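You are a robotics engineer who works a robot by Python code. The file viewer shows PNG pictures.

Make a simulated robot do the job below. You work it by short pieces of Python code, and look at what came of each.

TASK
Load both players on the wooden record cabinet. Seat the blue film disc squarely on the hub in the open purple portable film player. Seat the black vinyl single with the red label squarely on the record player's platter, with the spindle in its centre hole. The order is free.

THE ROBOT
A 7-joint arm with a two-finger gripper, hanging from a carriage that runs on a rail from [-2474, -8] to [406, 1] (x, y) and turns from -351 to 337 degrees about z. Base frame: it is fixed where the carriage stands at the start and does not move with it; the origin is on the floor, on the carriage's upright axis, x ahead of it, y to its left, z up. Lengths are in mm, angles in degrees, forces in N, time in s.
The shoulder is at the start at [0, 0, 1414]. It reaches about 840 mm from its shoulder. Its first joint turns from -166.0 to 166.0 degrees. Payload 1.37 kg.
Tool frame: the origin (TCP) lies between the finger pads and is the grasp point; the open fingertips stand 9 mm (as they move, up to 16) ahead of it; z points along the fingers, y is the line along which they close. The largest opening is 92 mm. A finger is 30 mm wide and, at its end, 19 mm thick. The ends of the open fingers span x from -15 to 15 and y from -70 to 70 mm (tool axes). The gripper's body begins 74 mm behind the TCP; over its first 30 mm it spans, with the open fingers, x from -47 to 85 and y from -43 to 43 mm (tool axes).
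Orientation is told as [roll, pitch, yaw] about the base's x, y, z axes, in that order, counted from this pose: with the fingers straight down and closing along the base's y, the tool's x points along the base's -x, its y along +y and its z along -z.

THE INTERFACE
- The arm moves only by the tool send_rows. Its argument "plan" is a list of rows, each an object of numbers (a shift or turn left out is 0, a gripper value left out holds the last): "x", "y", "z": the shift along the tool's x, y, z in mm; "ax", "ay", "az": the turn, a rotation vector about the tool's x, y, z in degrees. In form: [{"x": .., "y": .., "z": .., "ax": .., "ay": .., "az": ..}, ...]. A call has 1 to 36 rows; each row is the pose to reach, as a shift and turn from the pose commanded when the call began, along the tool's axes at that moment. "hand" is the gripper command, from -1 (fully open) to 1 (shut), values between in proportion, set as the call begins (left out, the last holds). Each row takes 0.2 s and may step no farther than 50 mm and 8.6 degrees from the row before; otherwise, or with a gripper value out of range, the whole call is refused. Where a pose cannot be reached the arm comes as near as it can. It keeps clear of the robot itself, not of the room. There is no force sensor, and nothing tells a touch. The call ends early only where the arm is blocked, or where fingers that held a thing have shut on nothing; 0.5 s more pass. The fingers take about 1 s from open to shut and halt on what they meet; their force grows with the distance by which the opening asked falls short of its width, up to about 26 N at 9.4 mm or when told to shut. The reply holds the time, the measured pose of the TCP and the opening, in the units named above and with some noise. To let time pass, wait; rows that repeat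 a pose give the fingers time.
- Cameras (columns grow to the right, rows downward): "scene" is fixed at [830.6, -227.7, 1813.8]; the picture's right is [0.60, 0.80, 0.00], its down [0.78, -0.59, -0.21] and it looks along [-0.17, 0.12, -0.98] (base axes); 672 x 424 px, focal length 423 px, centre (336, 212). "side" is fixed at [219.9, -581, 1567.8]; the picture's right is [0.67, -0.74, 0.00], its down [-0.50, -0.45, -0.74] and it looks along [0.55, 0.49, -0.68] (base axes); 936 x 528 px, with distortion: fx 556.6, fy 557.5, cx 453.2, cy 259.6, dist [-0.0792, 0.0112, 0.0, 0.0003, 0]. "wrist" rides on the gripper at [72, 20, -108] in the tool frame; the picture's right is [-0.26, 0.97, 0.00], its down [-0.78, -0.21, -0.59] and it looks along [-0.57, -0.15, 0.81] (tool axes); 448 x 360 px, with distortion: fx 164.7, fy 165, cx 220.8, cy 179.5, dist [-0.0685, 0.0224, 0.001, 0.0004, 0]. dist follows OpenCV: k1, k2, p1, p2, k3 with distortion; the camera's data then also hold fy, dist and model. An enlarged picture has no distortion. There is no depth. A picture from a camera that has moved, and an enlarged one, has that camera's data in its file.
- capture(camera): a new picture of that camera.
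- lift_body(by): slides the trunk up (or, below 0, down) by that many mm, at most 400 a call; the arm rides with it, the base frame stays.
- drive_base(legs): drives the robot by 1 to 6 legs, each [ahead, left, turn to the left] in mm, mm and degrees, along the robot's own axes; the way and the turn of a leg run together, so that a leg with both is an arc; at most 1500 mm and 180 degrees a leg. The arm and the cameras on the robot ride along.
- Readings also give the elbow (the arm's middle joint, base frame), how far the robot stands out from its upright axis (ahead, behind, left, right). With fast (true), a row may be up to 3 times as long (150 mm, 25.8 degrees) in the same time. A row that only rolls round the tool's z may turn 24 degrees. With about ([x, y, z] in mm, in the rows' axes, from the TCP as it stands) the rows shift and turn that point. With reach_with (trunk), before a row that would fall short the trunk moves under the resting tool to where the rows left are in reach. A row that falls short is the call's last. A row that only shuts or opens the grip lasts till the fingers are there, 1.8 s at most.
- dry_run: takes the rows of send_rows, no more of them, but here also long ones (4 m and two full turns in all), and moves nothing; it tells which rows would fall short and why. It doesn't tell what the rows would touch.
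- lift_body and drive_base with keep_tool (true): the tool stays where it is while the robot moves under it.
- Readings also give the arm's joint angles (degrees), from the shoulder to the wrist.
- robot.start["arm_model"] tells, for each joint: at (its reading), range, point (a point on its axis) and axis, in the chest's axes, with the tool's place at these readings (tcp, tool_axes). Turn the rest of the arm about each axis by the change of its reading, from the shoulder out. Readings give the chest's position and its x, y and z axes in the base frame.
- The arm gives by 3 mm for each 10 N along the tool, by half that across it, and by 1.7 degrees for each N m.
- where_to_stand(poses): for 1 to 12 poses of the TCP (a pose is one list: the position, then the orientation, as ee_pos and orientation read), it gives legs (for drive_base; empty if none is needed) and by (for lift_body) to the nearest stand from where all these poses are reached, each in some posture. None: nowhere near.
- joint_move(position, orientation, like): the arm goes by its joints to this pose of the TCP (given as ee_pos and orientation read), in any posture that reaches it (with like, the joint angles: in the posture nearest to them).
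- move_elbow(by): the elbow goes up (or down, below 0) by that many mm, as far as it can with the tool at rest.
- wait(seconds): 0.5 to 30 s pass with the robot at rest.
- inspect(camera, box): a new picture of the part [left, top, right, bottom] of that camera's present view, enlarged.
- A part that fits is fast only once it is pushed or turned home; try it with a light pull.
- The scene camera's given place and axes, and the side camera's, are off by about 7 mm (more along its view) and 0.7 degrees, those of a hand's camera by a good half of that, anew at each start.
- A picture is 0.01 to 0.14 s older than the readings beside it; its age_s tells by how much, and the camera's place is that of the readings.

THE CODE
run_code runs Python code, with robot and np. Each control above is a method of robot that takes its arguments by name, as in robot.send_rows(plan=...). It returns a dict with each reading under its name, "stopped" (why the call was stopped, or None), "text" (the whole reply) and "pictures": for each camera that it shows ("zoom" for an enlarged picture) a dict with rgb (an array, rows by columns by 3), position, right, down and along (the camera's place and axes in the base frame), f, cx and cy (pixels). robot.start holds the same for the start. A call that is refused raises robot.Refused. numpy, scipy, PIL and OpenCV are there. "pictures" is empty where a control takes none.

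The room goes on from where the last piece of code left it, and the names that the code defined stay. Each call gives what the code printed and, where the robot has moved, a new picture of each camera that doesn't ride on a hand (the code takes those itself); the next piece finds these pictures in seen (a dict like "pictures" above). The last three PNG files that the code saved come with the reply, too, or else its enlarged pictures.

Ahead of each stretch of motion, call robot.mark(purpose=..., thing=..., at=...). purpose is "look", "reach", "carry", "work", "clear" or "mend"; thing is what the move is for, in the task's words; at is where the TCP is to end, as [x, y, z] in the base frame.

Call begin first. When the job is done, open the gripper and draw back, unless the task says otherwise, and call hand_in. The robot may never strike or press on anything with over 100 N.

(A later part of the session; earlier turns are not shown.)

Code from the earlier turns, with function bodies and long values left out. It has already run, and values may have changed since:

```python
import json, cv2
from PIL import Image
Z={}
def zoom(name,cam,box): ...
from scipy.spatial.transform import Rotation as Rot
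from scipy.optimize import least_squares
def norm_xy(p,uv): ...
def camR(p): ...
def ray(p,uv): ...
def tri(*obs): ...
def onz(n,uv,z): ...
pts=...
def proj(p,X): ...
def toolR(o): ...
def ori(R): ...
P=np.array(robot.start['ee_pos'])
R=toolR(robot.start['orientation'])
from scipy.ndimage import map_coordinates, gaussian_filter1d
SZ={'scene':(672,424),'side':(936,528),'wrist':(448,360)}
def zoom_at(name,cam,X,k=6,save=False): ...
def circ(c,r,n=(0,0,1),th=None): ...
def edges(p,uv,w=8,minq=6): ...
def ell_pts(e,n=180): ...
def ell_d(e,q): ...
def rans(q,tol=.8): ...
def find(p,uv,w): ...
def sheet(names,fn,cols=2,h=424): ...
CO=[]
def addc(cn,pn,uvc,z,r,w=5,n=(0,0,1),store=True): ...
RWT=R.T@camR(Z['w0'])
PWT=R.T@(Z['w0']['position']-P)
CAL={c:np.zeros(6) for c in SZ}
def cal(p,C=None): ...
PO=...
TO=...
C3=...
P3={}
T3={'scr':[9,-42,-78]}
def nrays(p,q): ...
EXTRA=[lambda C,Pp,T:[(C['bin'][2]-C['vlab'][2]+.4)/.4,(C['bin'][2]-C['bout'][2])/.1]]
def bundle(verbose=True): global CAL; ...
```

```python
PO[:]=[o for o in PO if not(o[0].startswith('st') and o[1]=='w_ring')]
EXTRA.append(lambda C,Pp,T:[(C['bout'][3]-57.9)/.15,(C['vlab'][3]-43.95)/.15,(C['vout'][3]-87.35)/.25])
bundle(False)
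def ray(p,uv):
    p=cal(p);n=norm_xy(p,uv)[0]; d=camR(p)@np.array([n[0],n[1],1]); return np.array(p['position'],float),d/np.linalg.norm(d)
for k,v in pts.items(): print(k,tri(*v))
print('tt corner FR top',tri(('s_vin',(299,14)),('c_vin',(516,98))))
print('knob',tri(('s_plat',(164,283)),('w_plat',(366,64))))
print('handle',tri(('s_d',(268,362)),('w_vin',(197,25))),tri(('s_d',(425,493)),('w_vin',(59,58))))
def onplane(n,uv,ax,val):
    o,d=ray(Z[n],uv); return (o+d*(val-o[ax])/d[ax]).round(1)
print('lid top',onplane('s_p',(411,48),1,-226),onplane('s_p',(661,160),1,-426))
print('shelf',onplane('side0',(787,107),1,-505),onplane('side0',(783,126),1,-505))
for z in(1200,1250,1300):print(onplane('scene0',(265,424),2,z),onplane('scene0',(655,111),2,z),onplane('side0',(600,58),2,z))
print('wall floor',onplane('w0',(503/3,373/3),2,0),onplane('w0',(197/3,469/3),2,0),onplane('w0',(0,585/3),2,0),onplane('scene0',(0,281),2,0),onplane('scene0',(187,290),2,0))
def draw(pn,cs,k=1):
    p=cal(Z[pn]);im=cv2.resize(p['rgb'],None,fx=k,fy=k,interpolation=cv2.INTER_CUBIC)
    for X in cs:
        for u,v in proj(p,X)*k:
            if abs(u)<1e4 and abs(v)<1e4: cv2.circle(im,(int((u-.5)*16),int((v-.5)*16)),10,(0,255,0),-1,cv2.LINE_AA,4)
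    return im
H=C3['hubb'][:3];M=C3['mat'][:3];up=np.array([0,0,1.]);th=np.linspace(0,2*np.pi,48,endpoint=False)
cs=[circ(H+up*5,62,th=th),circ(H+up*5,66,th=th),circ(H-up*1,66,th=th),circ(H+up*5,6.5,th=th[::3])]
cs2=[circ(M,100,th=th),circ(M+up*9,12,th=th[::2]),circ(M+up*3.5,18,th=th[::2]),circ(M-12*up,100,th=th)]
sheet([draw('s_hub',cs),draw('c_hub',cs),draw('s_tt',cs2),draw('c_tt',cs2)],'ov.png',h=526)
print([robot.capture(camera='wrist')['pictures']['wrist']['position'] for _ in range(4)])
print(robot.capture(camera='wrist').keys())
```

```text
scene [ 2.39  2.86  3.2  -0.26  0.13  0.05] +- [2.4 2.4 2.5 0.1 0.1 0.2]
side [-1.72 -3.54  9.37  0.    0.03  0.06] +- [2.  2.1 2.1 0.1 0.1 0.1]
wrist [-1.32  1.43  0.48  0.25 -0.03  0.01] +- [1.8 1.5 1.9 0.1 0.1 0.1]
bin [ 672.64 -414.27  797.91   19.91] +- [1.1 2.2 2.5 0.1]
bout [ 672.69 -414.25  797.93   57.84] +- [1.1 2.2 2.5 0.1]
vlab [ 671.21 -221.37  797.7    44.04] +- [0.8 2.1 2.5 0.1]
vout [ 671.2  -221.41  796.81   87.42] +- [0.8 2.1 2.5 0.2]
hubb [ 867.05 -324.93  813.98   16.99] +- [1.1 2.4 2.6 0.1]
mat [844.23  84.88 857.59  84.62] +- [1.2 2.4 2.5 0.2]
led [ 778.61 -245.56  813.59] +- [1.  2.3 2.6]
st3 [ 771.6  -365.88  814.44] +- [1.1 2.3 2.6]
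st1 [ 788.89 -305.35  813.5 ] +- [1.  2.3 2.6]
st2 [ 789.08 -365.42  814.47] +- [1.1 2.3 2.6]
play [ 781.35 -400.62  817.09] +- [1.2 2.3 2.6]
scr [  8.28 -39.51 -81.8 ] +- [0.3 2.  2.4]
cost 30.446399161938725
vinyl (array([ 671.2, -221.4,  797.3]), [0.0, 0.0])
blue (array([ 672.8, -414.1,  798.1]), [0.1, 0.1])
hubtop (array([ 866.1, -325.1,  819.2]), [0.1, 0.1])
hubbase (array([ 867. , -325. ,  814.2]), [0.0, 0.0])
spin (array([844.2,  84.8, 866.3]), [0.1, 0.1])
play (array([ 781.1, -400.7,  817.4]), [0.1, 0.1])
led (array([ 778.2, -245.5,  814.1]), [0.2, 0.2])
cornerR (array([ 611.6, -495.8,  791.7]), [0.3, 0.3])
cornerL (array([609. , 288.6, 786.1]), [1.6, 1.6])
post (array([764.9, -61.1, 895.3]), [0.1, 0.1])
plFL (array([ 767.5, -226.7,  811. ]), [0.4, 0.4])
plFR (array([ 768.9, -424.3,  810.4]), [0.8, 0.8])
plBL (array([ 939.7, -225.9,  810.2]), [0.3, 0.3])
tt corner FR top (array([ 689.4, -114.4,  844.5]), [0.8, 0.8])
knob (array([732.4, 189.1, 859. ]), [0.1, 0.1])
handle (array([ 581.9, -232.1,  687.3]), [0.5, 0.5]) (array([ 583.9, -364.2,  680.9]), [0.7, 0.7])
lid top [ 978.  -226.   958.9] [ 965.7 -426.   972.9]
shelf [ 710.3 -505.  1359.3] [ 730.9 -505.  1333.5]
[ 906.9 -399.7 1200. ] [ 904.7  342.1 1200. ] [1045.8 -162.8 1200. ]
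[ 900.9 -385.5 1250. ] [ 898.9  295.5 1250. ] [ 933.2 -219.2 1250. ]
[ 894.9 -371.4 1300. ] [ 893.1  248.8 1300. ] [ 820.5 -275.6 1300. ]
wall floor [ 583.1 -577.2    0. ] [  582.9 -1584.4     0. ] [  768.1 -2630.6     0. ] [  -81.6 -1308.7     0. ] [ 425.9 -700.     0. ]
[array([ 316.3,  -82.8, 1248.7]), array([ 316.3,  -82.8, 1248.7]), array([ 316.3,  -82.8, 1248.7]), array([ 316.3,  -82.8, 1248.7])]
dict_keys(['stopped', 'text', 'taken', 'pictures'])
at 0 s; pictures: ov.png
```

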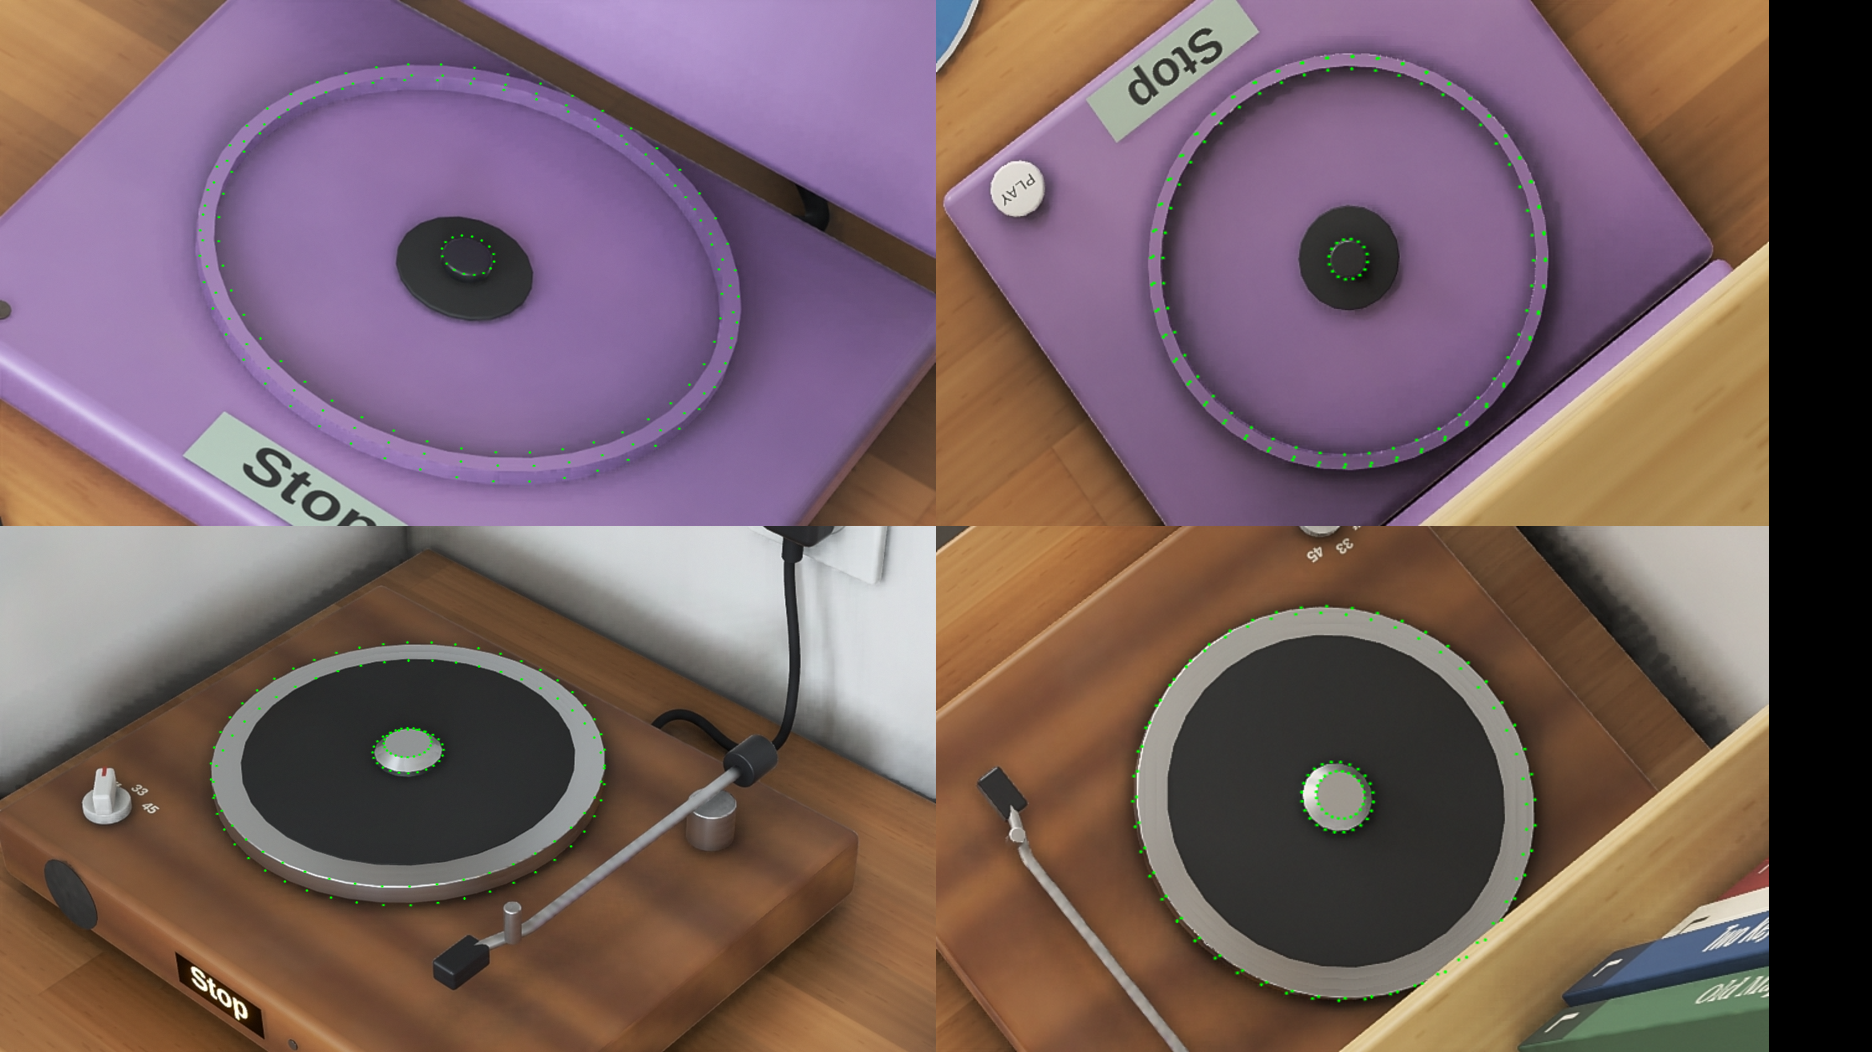

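```python
AM=robot.start['arm_model'];q0=np.array(AM['at']);AX=np.array(AM['axis']);PT=np.array(AM['point']);RG=np.array(AM['range'])
def fk(q,all=False):
    Rm=np.eye(3);t=np.zeros(3);js=[]
    for i in range(7):
        js.append(Rm@PT[i]+t);Ri=Rot.from_rotvec(AX[i]/np.linalg.norm(AX[i])*np.radians(q[i]-q0[i])).as_matrix()
        t=t+Rm@(PT[i]-Ri@PT[i]);Rm=Rm@Ri
    o=(Rm@AM['tcp']+t,Rm@np.array(AM['tool_axes']).T)
    return o+(np.array(js),) if all else o
def ik(Pt,Rt,ch,qi):
    def f(q):
        p,r=fk(q);return np.r_[p+ch-Pt,np.degrees(Rot.from_matrix(r@Rt.T).as_rotvec())*4,(q-qi)*.003]
    s=least_squares(f,np.clip(qi,RG[:,0]+.01,RG[:,1]-.01),bounds=(RG[:,0],RG[:,1]));return s.x,np.linalg.norm(s.fun[:6])
def HR(pitch=0,yaw=0,roll=0):
    # fingers along +x, closing vertically, camera on the left; pitch>0 dips the fingers
    B=np.array([[0,1,0],[0,0,1],[1,0,0]],float).T
    return Rot.from_euler('xyz',[roll,pitch,yaw],degrees=True).as_matrix()@B
poses=[('Vpre',[540,-221,800],HR()),('Vg',[590,-221,797],HR()),('Vup',[590,-221,900],HR()),('Vmid',[620,60,930],HR(10)),('Vp',[775,85,930],HR(25)),('Vr',[740,85,890],HR(35)),
('Bd',[690,-414,812],HR(70)),('Bd2',[660,-414,812],HR(90)),('Bg0',[550,-414,797],HR()),('Bg',[590,-414,797],HR()),('Bp',[835,-325,880],HR(35)),('Br',[790,-325,845],HR(45)),('Bpress',[850,-325,832],HR(90))]
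for ch in([200,0,1200],[250,0,1150],[200,0,1100],[300,0,1250]):
    print(ch);q=np.array([30,-20,50,35,-40,50,40.])
    for n,p_,r_ in poses:
        q,e=ik(np.array(p_,float),r_,np.array(ch),q);print('  ',n,q.round(0),round(e,1),(fk(q,True)[2][3]+ch).round(0))
print(robot.where_to_stand(poses=[list(map(float,p_))+list(map(float,ori(r_))) for n,p_,r_ in poses[1:]])['text'])
```

```text
[200, 0, 1200]
   Vpre [ 57. -41.  74.  16. -67.  65. 135.] 0.0 [207. -11. 972.]
   Vg [ 47. -33.  70.  14. -59.  57. 132.] 0.0 [226. -27. 965.]
   Vup [ 49. -52.  91.  26. -69.  53. 148.] 0.0 [ 202.   -2. 1004.]
   Vmid [-20. -63.  70.  76. -79. -20. 172.] 0.0 [122. -28. 979.]
   Vp [-20. -23.  80.  39. -32. -36. 126.] 0.0 [ 283.   31. 1000.]
   Vr [-22. -29.  84.  39. -26. -45. 122.] 0.0 [ 267.   27. 1004.]
   Bd [ 39.  66.  -1.  20.  13. -69.  48.] 0.0 [ 431. -188. 1100.]
   Bd2 [ 36.  75. -13.  19.  -0. -78.  54.] 21.0 [ 446. -180. 1116.]
   Bg0 [ 74.  71. -26.   3. 101. -79. -44.] 0.0 [ 276. -272. 1063.]
   Bg [ 70.  67. -24.   8. 103. -74. -40.] 0.0 [ 296. -260. 1052.]
   Bp [ 32.  94. -26.   2.  55. -32.  20.] 2.1 [ 465. -167. 1186.]
   Br [ 33.  93. -26.   2.  41. -38.  30.] 14.2 [ 463. -169. 1177.]
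   Bpress [ 21.  77. -13.  19.  -1. -68.  69.] 95.6 [ 487. -110. 1129.]
[250, 0, 1150]
   Vpre [ 70. -56.  84.  28. -79.  74. 144.] 0.0 [242.  23. 942.]
   Vg [ 58. -50.  81.  26. -71.  63. 143.] 0.0 [246.   7. 935.]
   Vup [ 60. -66.  95.  42. -80.  61. 159.] 0.0 [233.  30. 967.]
   Vmid [-31. -66.  58. 102. -65. -34. 157.] 0.0 [139. -66. 927.]
   Vp [-24. -29.  71.  69. -28. -52. 118.] 0.0 [302.  23. 922.]
   Vr [-25. -34.  74.  72. -24. -61. 117.] 0.0 [285.  17. 923.]
   Bd [ 43.  37.  35.  30.  13. -87.  48.] 0.0 [ 436. -171. 1010.]
   Bd2 [ 39.  55.  20.  19.  -0. -93.  51.] 0.0 [ 472. -182. 1053.]
   Bg0 [ 79.   6.  25.  62.  89. -79.   3.] 0.0 [ 273. -124.  879.]
   Bg [ 74.   9.  24.  60.  89. -74.   2.] 0.0 [ 287. -131.  883.]
   Bp [ 33.  26.  33.  53.  30. -65.  56.] 0.0 [ 434. -120.  960.]
   Br [ 34.  21.  36.  55.  24. -74.  57.] 0.0 [ 421. -116.  949.]
   Bpress [ 23.  81. -13.  19.  -1. -79.  67.] 56.0 [ 538. -121. 1102.]
[200, 0, 1100]
   Vpre [ 58. -60.  94.  29. -74.  62. 149.] 0.0 [190.  17. 912.]
   Vg [ 48. -51.  90.  26. -69.  53. 148.] 0.0 [203.  -3. 903.]
   Vup [ 52. -59.  95.  47. -84.  52. 170.] 0.0 [191.  12. 914.]
   Vmid [-27. -66.  78.  91. -51. -35. 140.] 0.0 [133. -34. 892.]
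   Vp [-21. -16.  79.  53. -24. -54. 114.] 0.0 [303.  40. 910.]
   Vr [-22. -22.  82.  55. -20. -64. 113.] 0.0 [286.  35. 908.]
   Bd [ 39.  55.  25.  20.  13. -85.  51.] 0.0 [ 422. -182. 1017.]
   Bd2 [ 36.  84. -13.  20.  -0. -89.  54.] 7.5 [ 453. -186. 1067.]
   Bg0 [ 75.  79. -26.   2.  99. -85. -36.] 44.8 [ 279. -288. 1005.]
   Bg [ 70.  80. -26.   2. 101. -80. -36.] 37.2 [ 302. -282. 1009.]
   Bp [ 32. 104. -26.   2.  45. -42.  32.] 23.0 [ 463. -166. 1138.]
   Br [ 33. 103. -26.   2.  35. -49.  39.] 34.9 [ 462. -170. 1132.]
   Bpress [ 21.  86. -13.  19.  -1. -78.  69.] 84.3 [ 494. -113. 1076.]
[300, 0, 1250]
   Vpre [ 84. -36.  64.  13. -86.  86. 131.] 0.0 [ 301.  -11. 1003.]
   Vg [ 69. -33.  62.  13. -74.  76. 130.] 0.0 [ 307.  -19. 1000.]
   Vup [ 70. -55.  82.  30. -79.  74. 145.] 0.0 [ 291.   25. 1038.]
   Vmid [-35. -33. -13. 130. -77. -35. 172.] 10.4 [ 159. -100.  986.]
   Vp [-28.  -4.  -2. 115. -33. -51. 125.] 0.0 [303.   2. 936.]
   Vr [-30.  -8.  -2. 118. -28. -60. 123.] 0.0 [288.  -7. 936.]
   Bd [ 46.  42.  -7.  65.  14. -85.  44.] 0.0 [ 452. -160. 1025.]
   Bd2 [ 43.  52. -10.  50.  -0. -92.  47.] 0.0 [ 486. -172. 1062.]
   Bg0 [ 86.  35. -16.  50.  91. -87. -20.] 0.0 [ 311. -174.  987.]
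   Bg [ 81.  38. -16.  46.  93. -82. -22.] 0.0 [ 328. -183.  995.]
   Bp [ 37.  27.   2.  77.  34. -62.  49.] 0.0 [ 443. -106.  992.]
   Br [ 38.  24.   2.  79.  27. -70.  51.] 0.0 [ 430. -101.  984.]
   Bpress [ 25.  72. -13.  19.  -0. -72.  65.] 41.6 [ 573. -126. 1153.]
legs: None
by: None
at 0 s; pictures: scene, side
```

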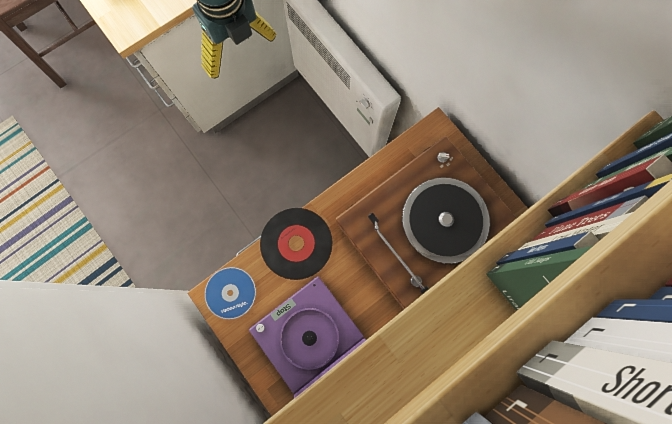

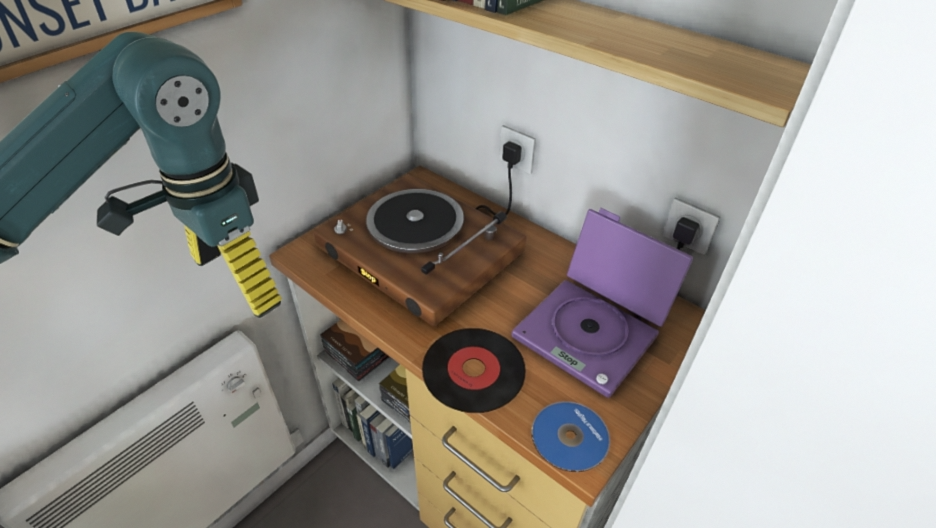

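```python
def ik(Pt,Rt,ch,qi):
    mid=RG.mean(1);hw=(RG[:,1]-RG[:,0])/2
    def f(q):
        p,r=fk(q);return np.r_[p+ch-Pt,np.degrees(Rot.from_matrix(r@Rt.T).as_rotvec())*4,((q-mid)/hw)**3*.3]
    s=least_squares(f,np.clip(qi,RG[:,0]+.01,RG[:,1]-.01),bounds=(RG[:,0],RG[:,1]));return s.x,np.linalg.norm(s.fun[:6])
for ch in([150,0,1150],[180,0,1150],[200,0,1170],[300,0,1150]):
    print(ch);q=np.array([50,-20,50,35,110,-60,-40.])
    for n,p_,r_ in poses:
        q,e=ik(np.array(p_,float),r_,np.array(ch),np.r_[q[0],0,40,50,q[4:]]);print('  ',n,q.round(0),round(e,1),(fk(q,True)[2][3]+ch).round(0))
def ontool(n,uv,ax,val):
    o,d=ray(Z[n],uv);Pt,Rt=Z[n]['pose'];o=Rt.T@(o-Pt);d=Rt.T@d;return (o+d*(val-o[ax])/d[ax]).round(1)
for uv,x in(((277,211),-17),((256,385),-15),((245,395),-14),((228,397),-14),((217,392),-15),((213,218),-17),((418,142),-17),((515,208),-15),((526,208),-14),((541,186),-14),((546,173),-15)):
    print(uv,ontool('c_grip0',uv,0,x))
```

```text
[150, 0, 1150]
   Vpre [ 51. -18.  14. 104.  82. -52.  13.] 0.0 [134.  20. 844.]
   Vg [ 44. -12.  14.  98.  80. -44.  13.] 0.0 [155.  -5. 843.]
   Vup [ 40. -18.  27. 108.  63. -47.  37.] 0.0 [156.  -5. 853.]
   Vmid [-24. -19.  20. 113. -37. -42. 124.] 0.0 [139.  -5. 847.]
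   Vp [-19.  15.  23.  80. -21. -56. 110.] 0.0 [306.  53. 898.]
   Vr [-20.  -1.  50.  64. -18. -61. 111.] 0.0 [280.  47. 919.]
   Bd [ 36.  78. -13.  22.  12. -68.  52.] 16.1 [ 400. -182. 1084.]
   Bd2 [ 33.  79. -13.  19.  -0. -79.  57.] 40.0 [ 409. -171. 1092.]
   Bg0 [ 67.  16.  16.  58.  90. -67.   1.] 0.0 [ 212. -145.  888.]
   Bg [ 62.  22.  14.  52.  91. -62.  -2.] 0.0 [ 233. -159.  900.]
   Bp [ 28.  69.  -4.  27.  32. -46.  49.] 0.0 [ 417. -142. 1062.]
   Br [ 28.  56.   6.  37.  23. -59.  57.] 0.0 [ 398. -135. 1018.]
   Bpress [ 19.  81. -13.  19.  -1. -68.  71.] 122.1 [ 444. -104. 1101.]
[180, 0, 1150]
   Vpre [ 57. -21.  14. 107.  84. -57.  11.] 0.0 [157.  36. 846.]
   Vg [ 48. -16.  14. 102.  82. -49.  13.] 0.0 [171.  10. 843.]
   Vup [ 45. -23.  28. 111.  66. -50.  34.] 0.0 [171.   9. 854.]
   Vmid [-27. -25.  21. 117. -41. -42. 128.] 0.0 [142. -19. 851.]
   Vp [-20.   8.  27.  85. -22. -59. 111.] 0.0 [311.  48. 889.]
   Vr [-21.  -7.  50.  73. -19. -64. 111.] 0.0 [286.  41. 905.]
   Bd [ 38.  74.  -8.  23.  13. -73.  50.] 0.0 [ 422. -189. 1077.]
   Bd2 [ 35.  79. -13.  19.  -0. -82.  55.] 23.5 [ 434. -178. 1092.]
   Bg0 [ 70.  13.  18.  61.  89. -70.   2.] 0.0 [ 229. -137.  882.]
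   Bg [ 66.  18.  16.  57.  90. -66.   0.] 0.0 [ 247. -148.  891.]
   Bp [ 29.  50.  11.  42.  29. -56.  55.] 0.0 [ 418. -133. 1004.]
   Br [ 30.  43.  17.  45.  23. -65.  58.] 0.0 [ 403. -129.  987.]
   Bpress [ 20.  81. -13.  19.  -1. -71.  70.] 101.8 [ 472. -108. 1102.]
[200, 0, 1170]
   Vpre [ 61. -22.  12. 106.  87. -62.   7.] 0.0 [176.  43. 866.]
   Vg [ 52. -17.  12. 100.  86. -52.   7.] 0.0 [186.  18. 863.]
   Vup [ 49. -24.  25. 112.  71. -53.  29.] 0.0 [182.  21. 873.]
   Vmid [-28. -28.  16. 119. -47. -39. 135.] 0.0 [138. -33. 872.]
   Vp [-21.   6.  22.  92. -23. -58. 112.] 0.0 [310.  43. 893.]
   Vr [-22.  -8.  41.  82. -20. -64. 112.] 0.0 [287.  36. 905.]
   Bd [ 39.  59.   3.  32.  13. -79.  50.] 0.0 [ 423. -182. 1049.]
   Bd2 [ 36.  77. -13.  19.  -0. -82.  54.] 15.7 [ 449. -182. 1101.]
   Bg0 [ 73.  13.  17.  58.  91. -73.  -2.] 0.0 [ 242. -139.  901.]
   Bg [ 68.  18.  15.  54.  91. -68.  -4.] 0.0 [ 260. -150.  909.]
   Bp [ 30.  43.  15.  46.  30. -57.  54.] 0.0 [ 421. -129. 1002.]
   Br [ 31.  35.  23.  46.  24. -65.  57.] 0.0 [ 407. -124.  990.]
   Bpress [ 21.  80. -13.  19.  -1. -71.  69.] 91.0 [ 490. -111. 1113.]
[300, 0, 1150]
   Vpre [ 85. -28.  13. 113.  89. -85.   8.] 0.0 [294.  80. 853.]
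   Vg [ 72. -26.  13. 111.  87. -73.   8.] 0.0 [279.  67. 851.]
   Vup [ 71. -36.  30. 121.  82. -73.  26.] 0.0 [276.  69. 865.]
   Vmid [-43. -47.  14. 134. -65. -48. 155.] 0.0 [ 178. -115.  893.]
   Vp [-28. -17.  35. 106. -28. -65. 115.] 0.0 [333.  18. 864.]
   Vr [-30. -22.  38. 107. -25. -74. 116.] 0.0 [315.   9. 866.]
   Bd [ 46.  24.  49.  33.  14. -91.  46.] 0.0 [ 453. -161.  994.]
   Bd2 [  43.   37.   36.   28.   -0. -101.   47.] 0.0 [ 486. -171. 1013.]
   Bg0 [ 86.   6.  21.  67.  90. -86.   4.] 0.0 [ 308. -117.  872.]
   Bg [ 81.   8.  19.  67.  89. -81.   4.] 0.0 [ 320. -121.  873.]
   Bp [ 37.  10.  55.  48.  32. -67.  53.] 0.0 [ 446. -108.  960.]
   Br [ 38.   4.  59.  47.  27. -74.  54.] 0.0 [ 432. -102.  957.]
   Bpress [ 25.  81. -13.  19.  -0. -84.  65.] 24.6 [ 583. -131. 1102.]
(277, 211) [-17.  -24.2 -67.5]
(256, 385) [-15.  -55.4   7.9]
(245, 395) [-14.  -60.3  10.8]
(228, 397) [-14.  -65.9   6.2]
(217, 392) [-15.  -68.5  -1.4]
(213, 218) [-17.  -43.6 -81.4]
(418, 142) [-17.   27.4 -57.8]
(515, 208) [-15.   55.4   5.3]
(526, 208) [-14.   59.9  10.6]
(541, 186) [-14.   67.5   4.5]
(546, 173) [-15.   70.   -1.9]
at 0 s; pictures: none, as the robot has not moved
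```

```python
from scipy.spatial.transform import Slerp, RotationSpline
from scipy.interpolate import PchipInterpolator
S={'P':np.array([389.3,-102.4,1139.6]),'R':toolR([0,0,0])};LOG=[]
def rows(path):
    out=[]
    for p_,r_ in path:
        d=S['R'].T@(np.array(p_,float)-S['P']);a=np.degrees(Rot.from_matrix(S['R'].T@r_).as_rotvec())
        out.append(dict(zip(('x','y','z','ax','ay','az'),[round(float(v),3) for v in(*d,*a)])))
    return out
def spline(wps,v=35,wv=6,nmin=2):
    W=[(S['P'],S['R'])]+[(np.array(p_,float),r_) for p_,r_ in wps]
    rv=np.array([Rot.from_matrix(S['R'].T@r_).as_rotvec() for _,r_ in W]);ps=np.array([p_ for p_,_ in W])
    T=np.r_[0,np.cumsum([max(np.linalg.norm(ps[i+1]-ps[i])/v,np.degrees(np.linalg.norm(rv[i+1]-rv[i]))/wv,1e-3) for i in range(len(W)-1)])]
    n=max(nmin,int(np.ceil(T[-1]))+1);wt=np.minimum(1,np.minimum(np.arange(n)+.8,n-np.arange(n)-.3)/2);s=np.cumsum(wt)/wt.sum()*T[-1]
    fp,fr=PchipInterpolator(T,ps),PchipInterpolator(T,rv)
    return [(fp(t),S['R']@Rot.from_rotvec(fr(t)).as_matrix()) for t in s]
def rep(r):
    S['r']=r;Pm=np.array(r['ee_pos']);Rm=toolR(r['orientation']);S['Pm'],S['Rm']=Pm,Rm
    e=np.r_[Pm-S['P'],np.degrees(Rot.from_matrix(Rm@S['R'].T).as_rotvec())];LOG.append(e)
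    print('t',r['t'],'stop',r['stopped'],'cmd',S['P'].round(1),'meas',Pm,'err',e.round(1),'w',r['width'],'q',r['joint angles'],'chest',r['chest position'])
def go(path,hand=None,**kw):
    if hand is not None: kw['hand']=float(hand)
    r=robot.send_rows(plan=rows(path),**kw);S['P'],S['R']=np.array(path[-1][0],float),path[-1][1];rep(r)
    if r['stopped']: print(r['text'])
    return r
def dry(path): print(len(path),robot.dry_run(plan=rows(path))['text'])
path=spline([([410,-270,1120],Slerp([0,1],Rot.from_matrix([S['R'],HR(75)]))(.5).as_matrix()),([400,-414,1103],HR(75))],wv=7.5)
dry(path)
print(proj(cal(Z['scene0']),[[583,-577,z] for z in(600,900,1200)]),proj(cal(Z['side0']),[[583,-577,z] for z in(600,900,1200,1500)]))
for y in(-540,-560,-577):print(onplane('scene0',(100,286),1,y),onplane('side0',(730,262),1,y))
```

```text
14 every row is in reach
[[181.12616591 303.76244464]
 [130.1899562  305.12236678]
 [ 28.89171041 307.82688147]] [[606.33973871 597.79609939]
 [655.97418735 521.46446165]
 [749.88044593 370.30491192]
 [969.12835654 -22.08314018]]
[ 567.7 -540.  1060.9] [ 491.7 -540.  1359.9]
[ 550.6 -560.  1013. ] [ 332.9 -560.  1481.7]
[ 536.2 -577.   972.3] [ 198.  -577.  1585.3]
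at 0 s; pictures: scene, side
```

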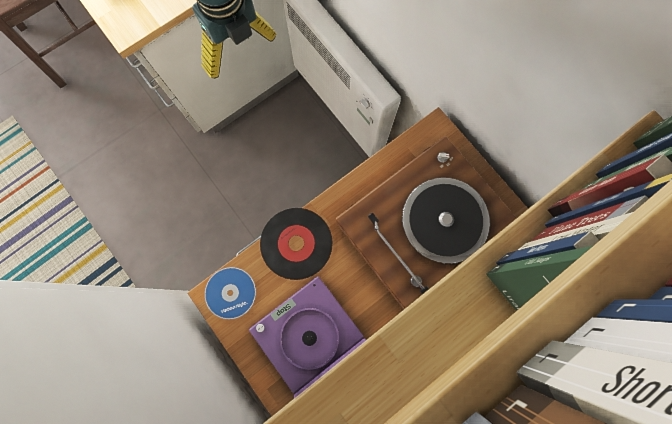

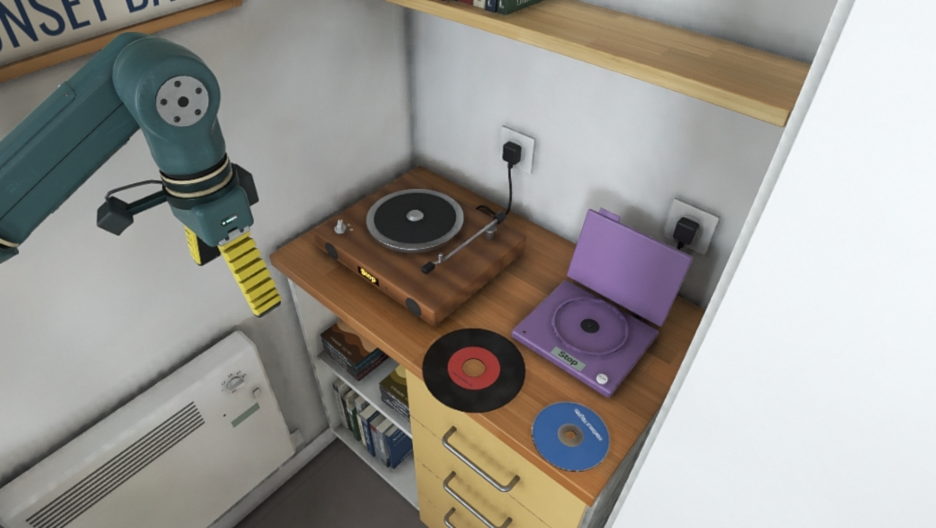

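```python
def vline(*obs):
    A=np.zeros((2,2));b=np.zeros(2);rs=[]
    for n,uv in obs:
        o,d=ray(Z[n],uv);d=d[:2]/np.linalg.norm(d[:2]);Mx=np.eye(2)-np.outer(d,d);A+=Mx;b+=Mx@o[:2];rs.append((o[:2],Mx))
    X=np.linalg.solve(A,b);return X.round(1),[round(float(np.linalg.norm(Mx@(X-o))),1) for o,Mx in rs]
print(vline(('scene0',(100,286)),('scene0',(5,281)),('side0',(855,0)),('side0',(616,527)),('w0',(0,1030/3)),('w0',(503/3,373/3))))
print(vline(('scene0',(100,286)),('side0',(843,0)),('side0',(605,527))))
zoom('t1','scene',[0,250,280,424]);zoom('t2','side',[560,300,800,528]);zoom('t3','wrist',[0,100,200,360])
```

```text
(array([ 572.1, -537.1]), [1.5, 0.9, 1.5, 4.3, 11.3, 9.3])
(array([ 576.7, -529.4]), [0.0, 0.4, 0.4])
at 0 s; pictures: t1.png, t2.png, t3.png
```

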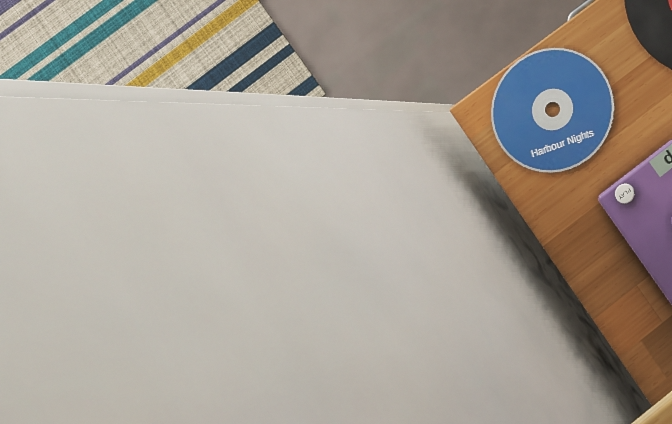

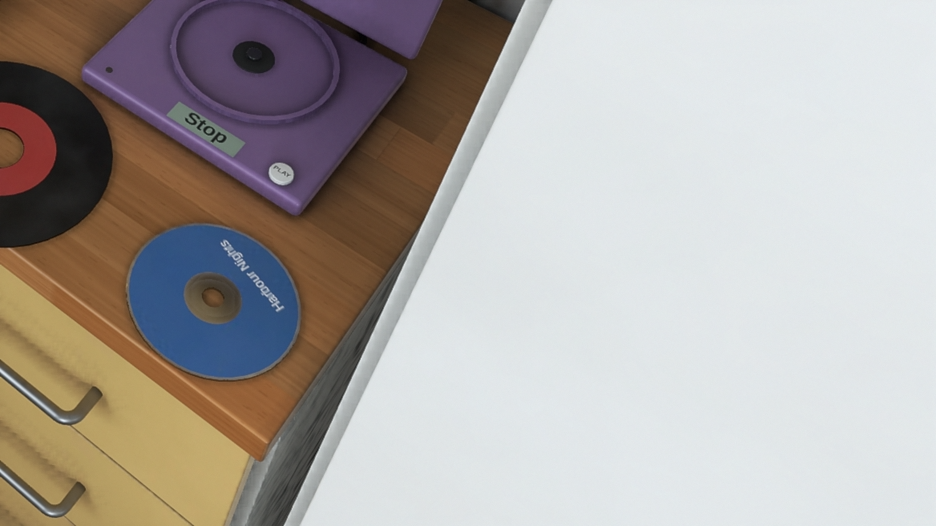

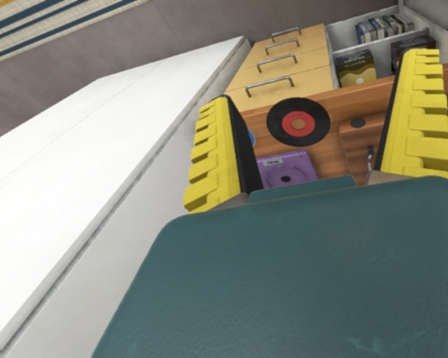

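```python
X,e=tri(('c_grip0',(347,226)),('s_grip',(606,197)));print('box corner',R.T@(X-P),e)
robot.mark(purpose='reach',thing='blue film disc',at=[682,-414,812])
Rd=HR(75,-12)
path=spline([([410,-265,1120],Slerp([0,1],Rot.from_matrix([S['R'],Rd]))(.5).as_matrix()),([400,-400,1103],Rd)],wv=7.5)
r=go(path,hand=1)
print(r['text'])
def snap(name,cam,X,k=6,save=False):
    p=zoom_at(name,cam,X,k,save);p['pose']=(S['Pm'].copy(),S['Rm'].copy());p['cmd']=(S['P'].copy(),S['R'].copy());return p
snap('w_cl','wrist',S['Pm']+S['Rm']@[0,0,-20],2,True)
```

```text
box corner [-44.54217664 -12.65787171 -81.44459948] [0.5, 0.5]
t 3.4 stop None cmd [ 400. -400. 1103.] meas [ 399.6 -400.1 1102.3] err [-0.4 -0.1 -0.7 -0.  -0.1  0.1] w 0.0 q [41.9, 23.4, 61.4, 18.8, 7.4, -90.4, 61.0] chest [0.1, 0.3, 1413.2]
t: 3.4
ee_pos: [399.6, -400.1, 1102.3]
orientation: [15.1, 0.0, -101.9]
width: 0.0
joint angles: [41.9, 23.4, 61.4, 18.8, 7.4, -90.4, 61.0]
elbow: [164.3, -148.8, 1294.7]
joints allow a turn about the tool's z of: [110.0, -230.0]
trunk travel left (down, up): [-452.0, 208.0]
robot x, y, heading: [-3.3, -1.2, 0.4]
stands out: [430.0, 94.0, 114.0, 444.0]
chest position: [0.1, 0.3, 1413.2]
chest axes: [[1.0, 0.0, -0.0001], [0.0, 1.0, 0.0001], [0.0001, -0.0001, 1.0]]
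at 3 s; pictures: scene, side, w_cl.png
```

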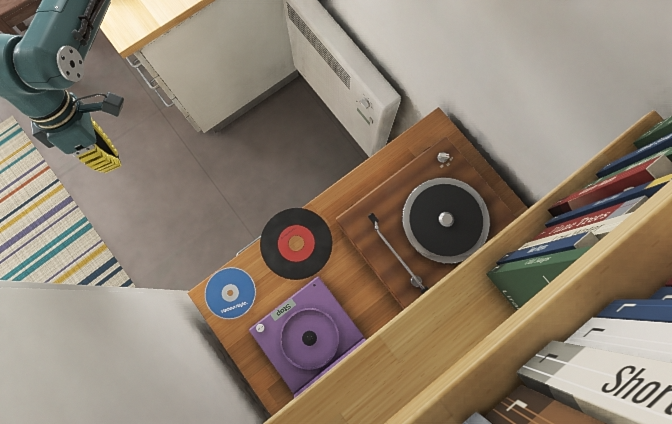

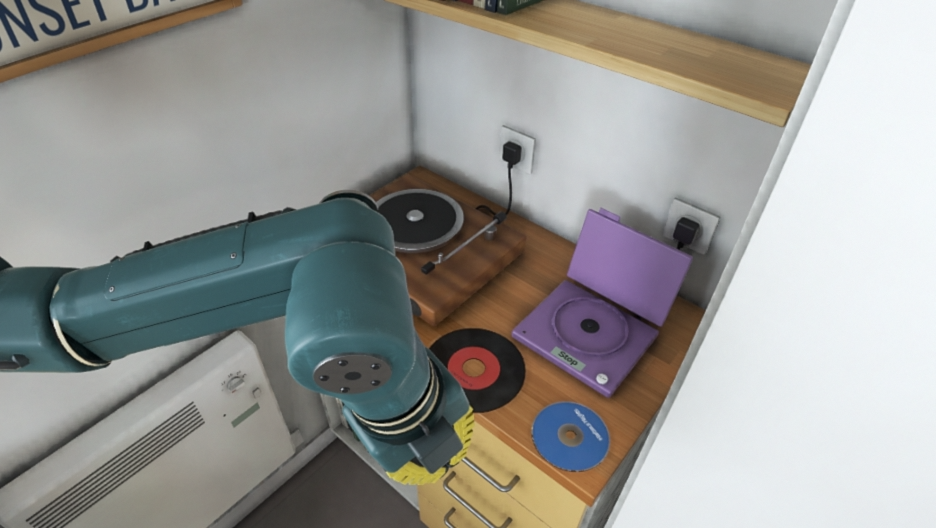

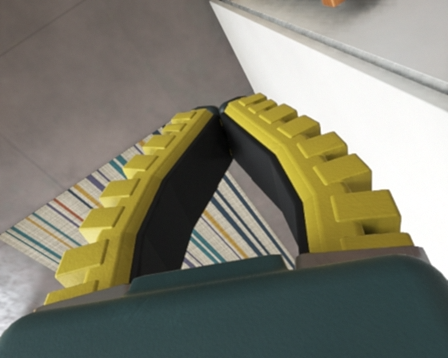

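```python
snap('w_cl6','wrist',S['Pm']+S['Rm']@[5,0,0],5)
snap('c_cl','scene',S['Pm']+S['Rm']@[0,0,-35],6)
snap('s_cl','side',S['Pm']+S['Rm']@[0,0,-50],5)
snap('w_cl3','wrist',S['Pm']+S['Rm']@[0,0,-25],2.6)
sheet(['w_cl6','c_cl','w_cl3','s_cl'],'ov.png',h=636)
```

```text
at 3 s; pictures: none, as the robot has not moved
```

View /workdir/runs/start0/ov.png

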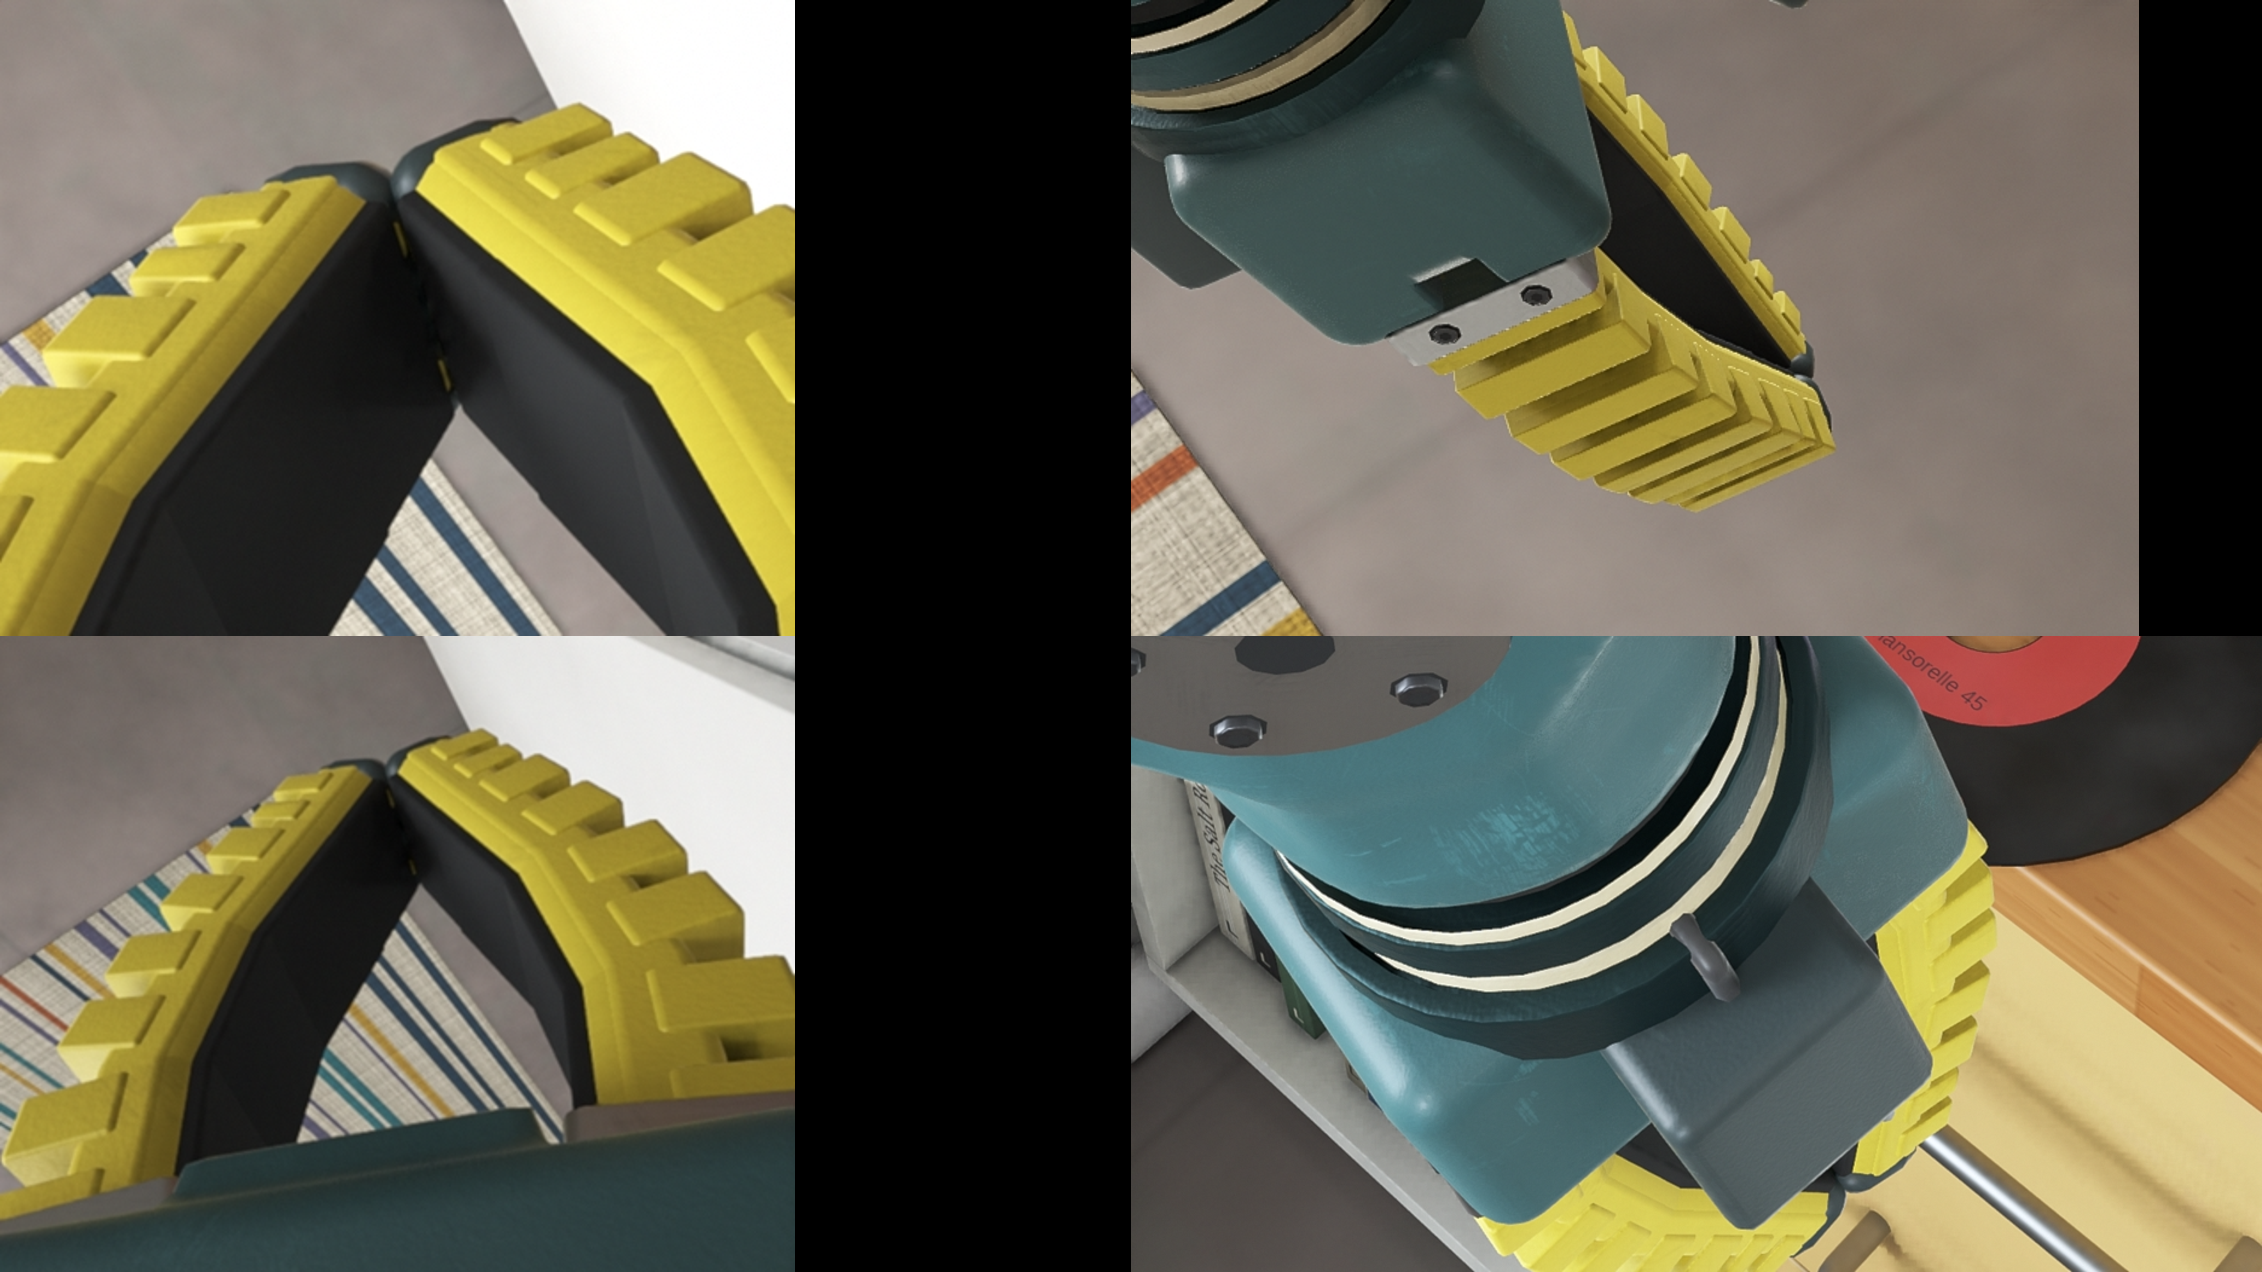

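```python
TO+=[(('scr',-1,-1),'c_cl',(209,223)),(('scr',1,-1),'c_cl',(270.3,197.5))]
bundle(False)
k=636/358
for nm,uv,x in(('Lpad tip',(368,200),15),('Lpad j',(133,497),15),('Rpad tip',(415,190),15),('Rpad j',(652,385),15),('Rpad j2',(775,605),15),('meet',(392,200),14),('meet far',(456,403),-14),('nailL',(355,163),13),('nailR',(440,138),13),('nailR2',(510,118),13),('backR',(580,103),14),('backL',(198,198),14)):
    print(nm,ontool('w_cl6',np.array(uv)/k,0,x))
c0=np.array(S['r']['chest position'])
r=robot.drive_base(legs=[[283,0,0]])
c1=np.array(r['chest position']);S['P']=S['P']+c1-c0;rep(r);print(r['text'])
```

```text
scene [-1.65  3.96  5.09 -0.37  0.14  0.24] +- [1.8 1.9 2.1 0.1 0.1 0.1]
side [-0.39 -0.06  8.46 -0.01  0.17  0.18] +- [1.6 1.6 1.7 0.1 0.1 0.1]
wrist [-4.13  1.17  2.65  0.27 -0.21  0.13] +- [1.2 1.4 1.7 0.1 0.1 0.1]
bin [ 671.43 -418.93  796.09   19.9 ] +- [1.  0.8 2.4 0.1]
bout [ 671.48 -418.92  796.12   57.83] +- [1.  0.8 2.4 0.1]
vlab [ 670.66 -226.07  795.78   44.02] +- [0.7 0.8 2.4 0.1]
vout [ 670.65 -226.11  794.87   87.39] +- [0.7 0.8 2.4 0.1]
hubb [ 866.08 -330.25  812.07   16.98] +- [1.  1.1 2.4 0.1]
mat [844.57  79.51 855.59  84.56] +- [1.1 1.2 2.4 0.2]
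led [ 777.93 -250.6   811.66] +- [0.9 1.  2.4]
st3 [ 770.5  -370.88  812.59] +- [1.  1.  2.4]
st1 [ 788.   -310.42  811.61] +- [0.9 1.  2.4]
st2 [ 787.98 -370.48  812.62] +- [1.  1.  2.4]
play [ 780.12 -405.64  815.27] +- [1.  1.  2.5]
scr [  8.25 -43.03 -79.56] +- [0.3 1.  2.2]
cost 34.386180875343186
Lpad tip [15.  -4.8  4.5]
Lpad j [ 15.  -20.9 -31.1]
Rpad tip [15.  -0.5  4.1]
Rpad j [ 15.   15.5 -31.5]
Rpad j2 [ 15.   19.2 -53. ]
meet [14.  -2.9  5.3]
meet far [-14.   -4.1  12.4]
nailL [13.  -7.  16.7]
nailR [13.   1.4 17.5]
nailR2 [13.   8.3 17.9]
backR [14.  15.  15.2]
backL [ 14.  -22.5  15.6]
t 5.5 stop None cmd [ 685.7 -399.5 1103.1] meas [ 685.2 -399.3 1104.2] err [-0.5  0.2  1.1 -0.1 -0.1  0.2] w 0.0 q [41.9, 23.7, 61.2, 18.7, 7.4, -90.4, 61.0] chest [285.8, 0.8, 1413.3]
t: 5.5
ee_pos: [685.2, -399.3, 1104.2]
orientation: [15.1, -0.1, -101.8]
width: 0.0
joint angles: [41.9, 23.7, 61.2, 18.7, 7.4, -90.4, 61.0]
elbow: [449.9, -147.8, 1290.5]
trunk travel left (down, up): [-452.0, 208.0]
robot x, y, heading: [280.1, -3.4, -0.1]
stands out: [431.0, 94.0, 113.0, 445.0]
chest position: [285.8, 0.8, 1413.3]
chest axes: [[1.0, 0.0014, 0.0], [-0.0014, 1.0, 0.0], [0.0, 0.0, 1.0]]
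at 6 s; pictures: scene, side
```

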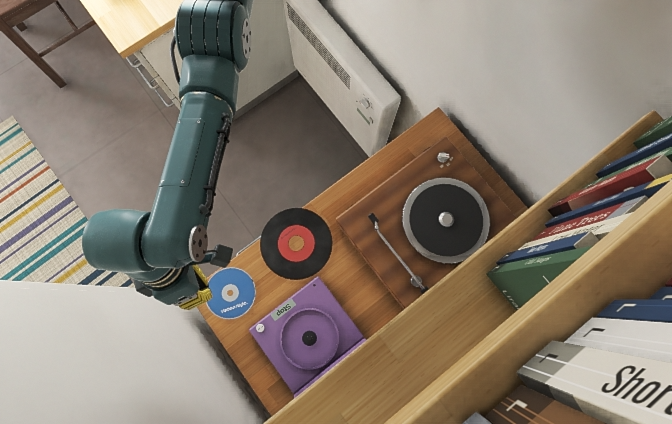

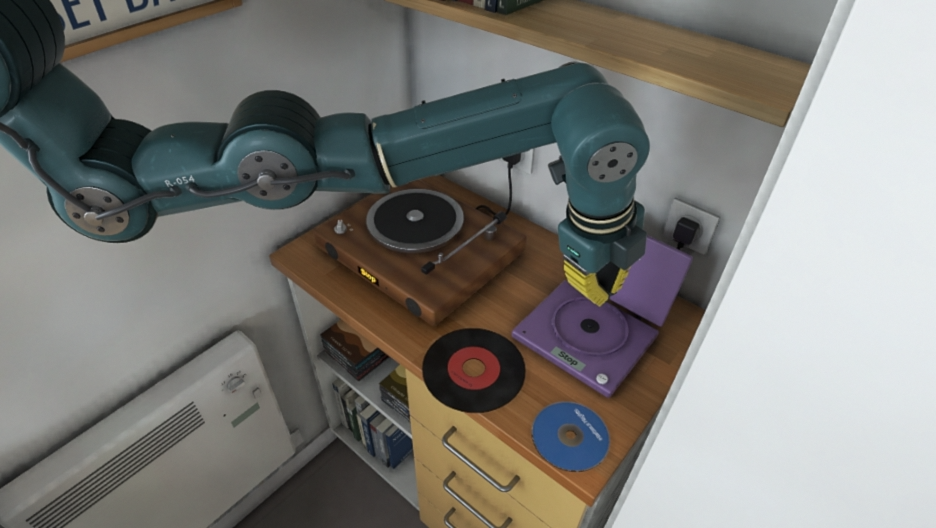

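```python
POSES={0:(np.array([389.5,-102.4,1139.6]),toolR([0.04,-0.04,0]))}
def newpose():
    e=LOG[-1];i=len(POSES);POSES[i]=(S['P']+.4*e[:3],Rot.from_rotvec(np.radians(.4*e[3:])).as_matrix()@S['R']);S['pid']=i;return i
POSES[1]=(Z['c_cl']['cmd'][0]+.4*LOG[0][:3],Rot.from_rotvec(np.radians(.4*LOG[0][3:])).as_matrix()@Z['c_cl']['cmd'][1])
for k_ in Z: Z[k_]['pid']=1 if k_ in('w_cl','w_cl6','w_cl3','c_cl','s_cl') else 0
newpose()
def snap(name,cam,X,k=6,save=False):
    p=zoom_at(name,cam,X,k,save);p['pid']=S['pid'];return p
PD={}
def pose_of(pid,D=None):
    d=(D or PD).get(pid,np.zeros(6));Pt,Rt=POSES[pid];return Pt+d[:3],Rot.from_rotvec(np.radians(d[3:])).as_matrix()@Rt
def cal(p,C=None,D=None):
    d=(C or CAL)[p['cam']];Rc=camR(p);pos=p['position']
    if p['cam']=='wrist':
        Pt,Rt=pose_of(p['pid'],D);pos=Pt+Rt@[72,20,-108];Rc=Rt@RWT
    q=dict(p);q['position']=pos+Rc@d[:3];Rn=Rc@Rot.from_rotvec(np.radians(d[3:])).as_matrix()
    q['right'],q['down'],q['along']=Rn.T;return q
def ontool(n,uv,ax,val):
    o,d=ray(Z[n],uv);Pt,Rt=pose_of(Z[n]['pid']);o=Rt.T@(o-Pt);d=Rt.T@d;return (o+d*(val-o[ax])/d[ax]).round(1)
T=lambda v:S['P']+S['R']@np.array(v,float)
snap('s2','side',T([0,-10,-42]),5.5,True)
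snap('c2','scene',T([0,20,-35]),6,True)
for nm,cn,k_ in(('blue','bin',5),('vin','vlab',4),('ring','hubb',6),('plat','mat',4)): snap('w2'+nm,'wrist',C3[cn][:3],k_)
sheet(['w2blue','w2vin','w2ring','w2plat'],'w2.png',h=358)
```

```text
at 6 s; pictures: s2.png, c2.png, w2.png
```

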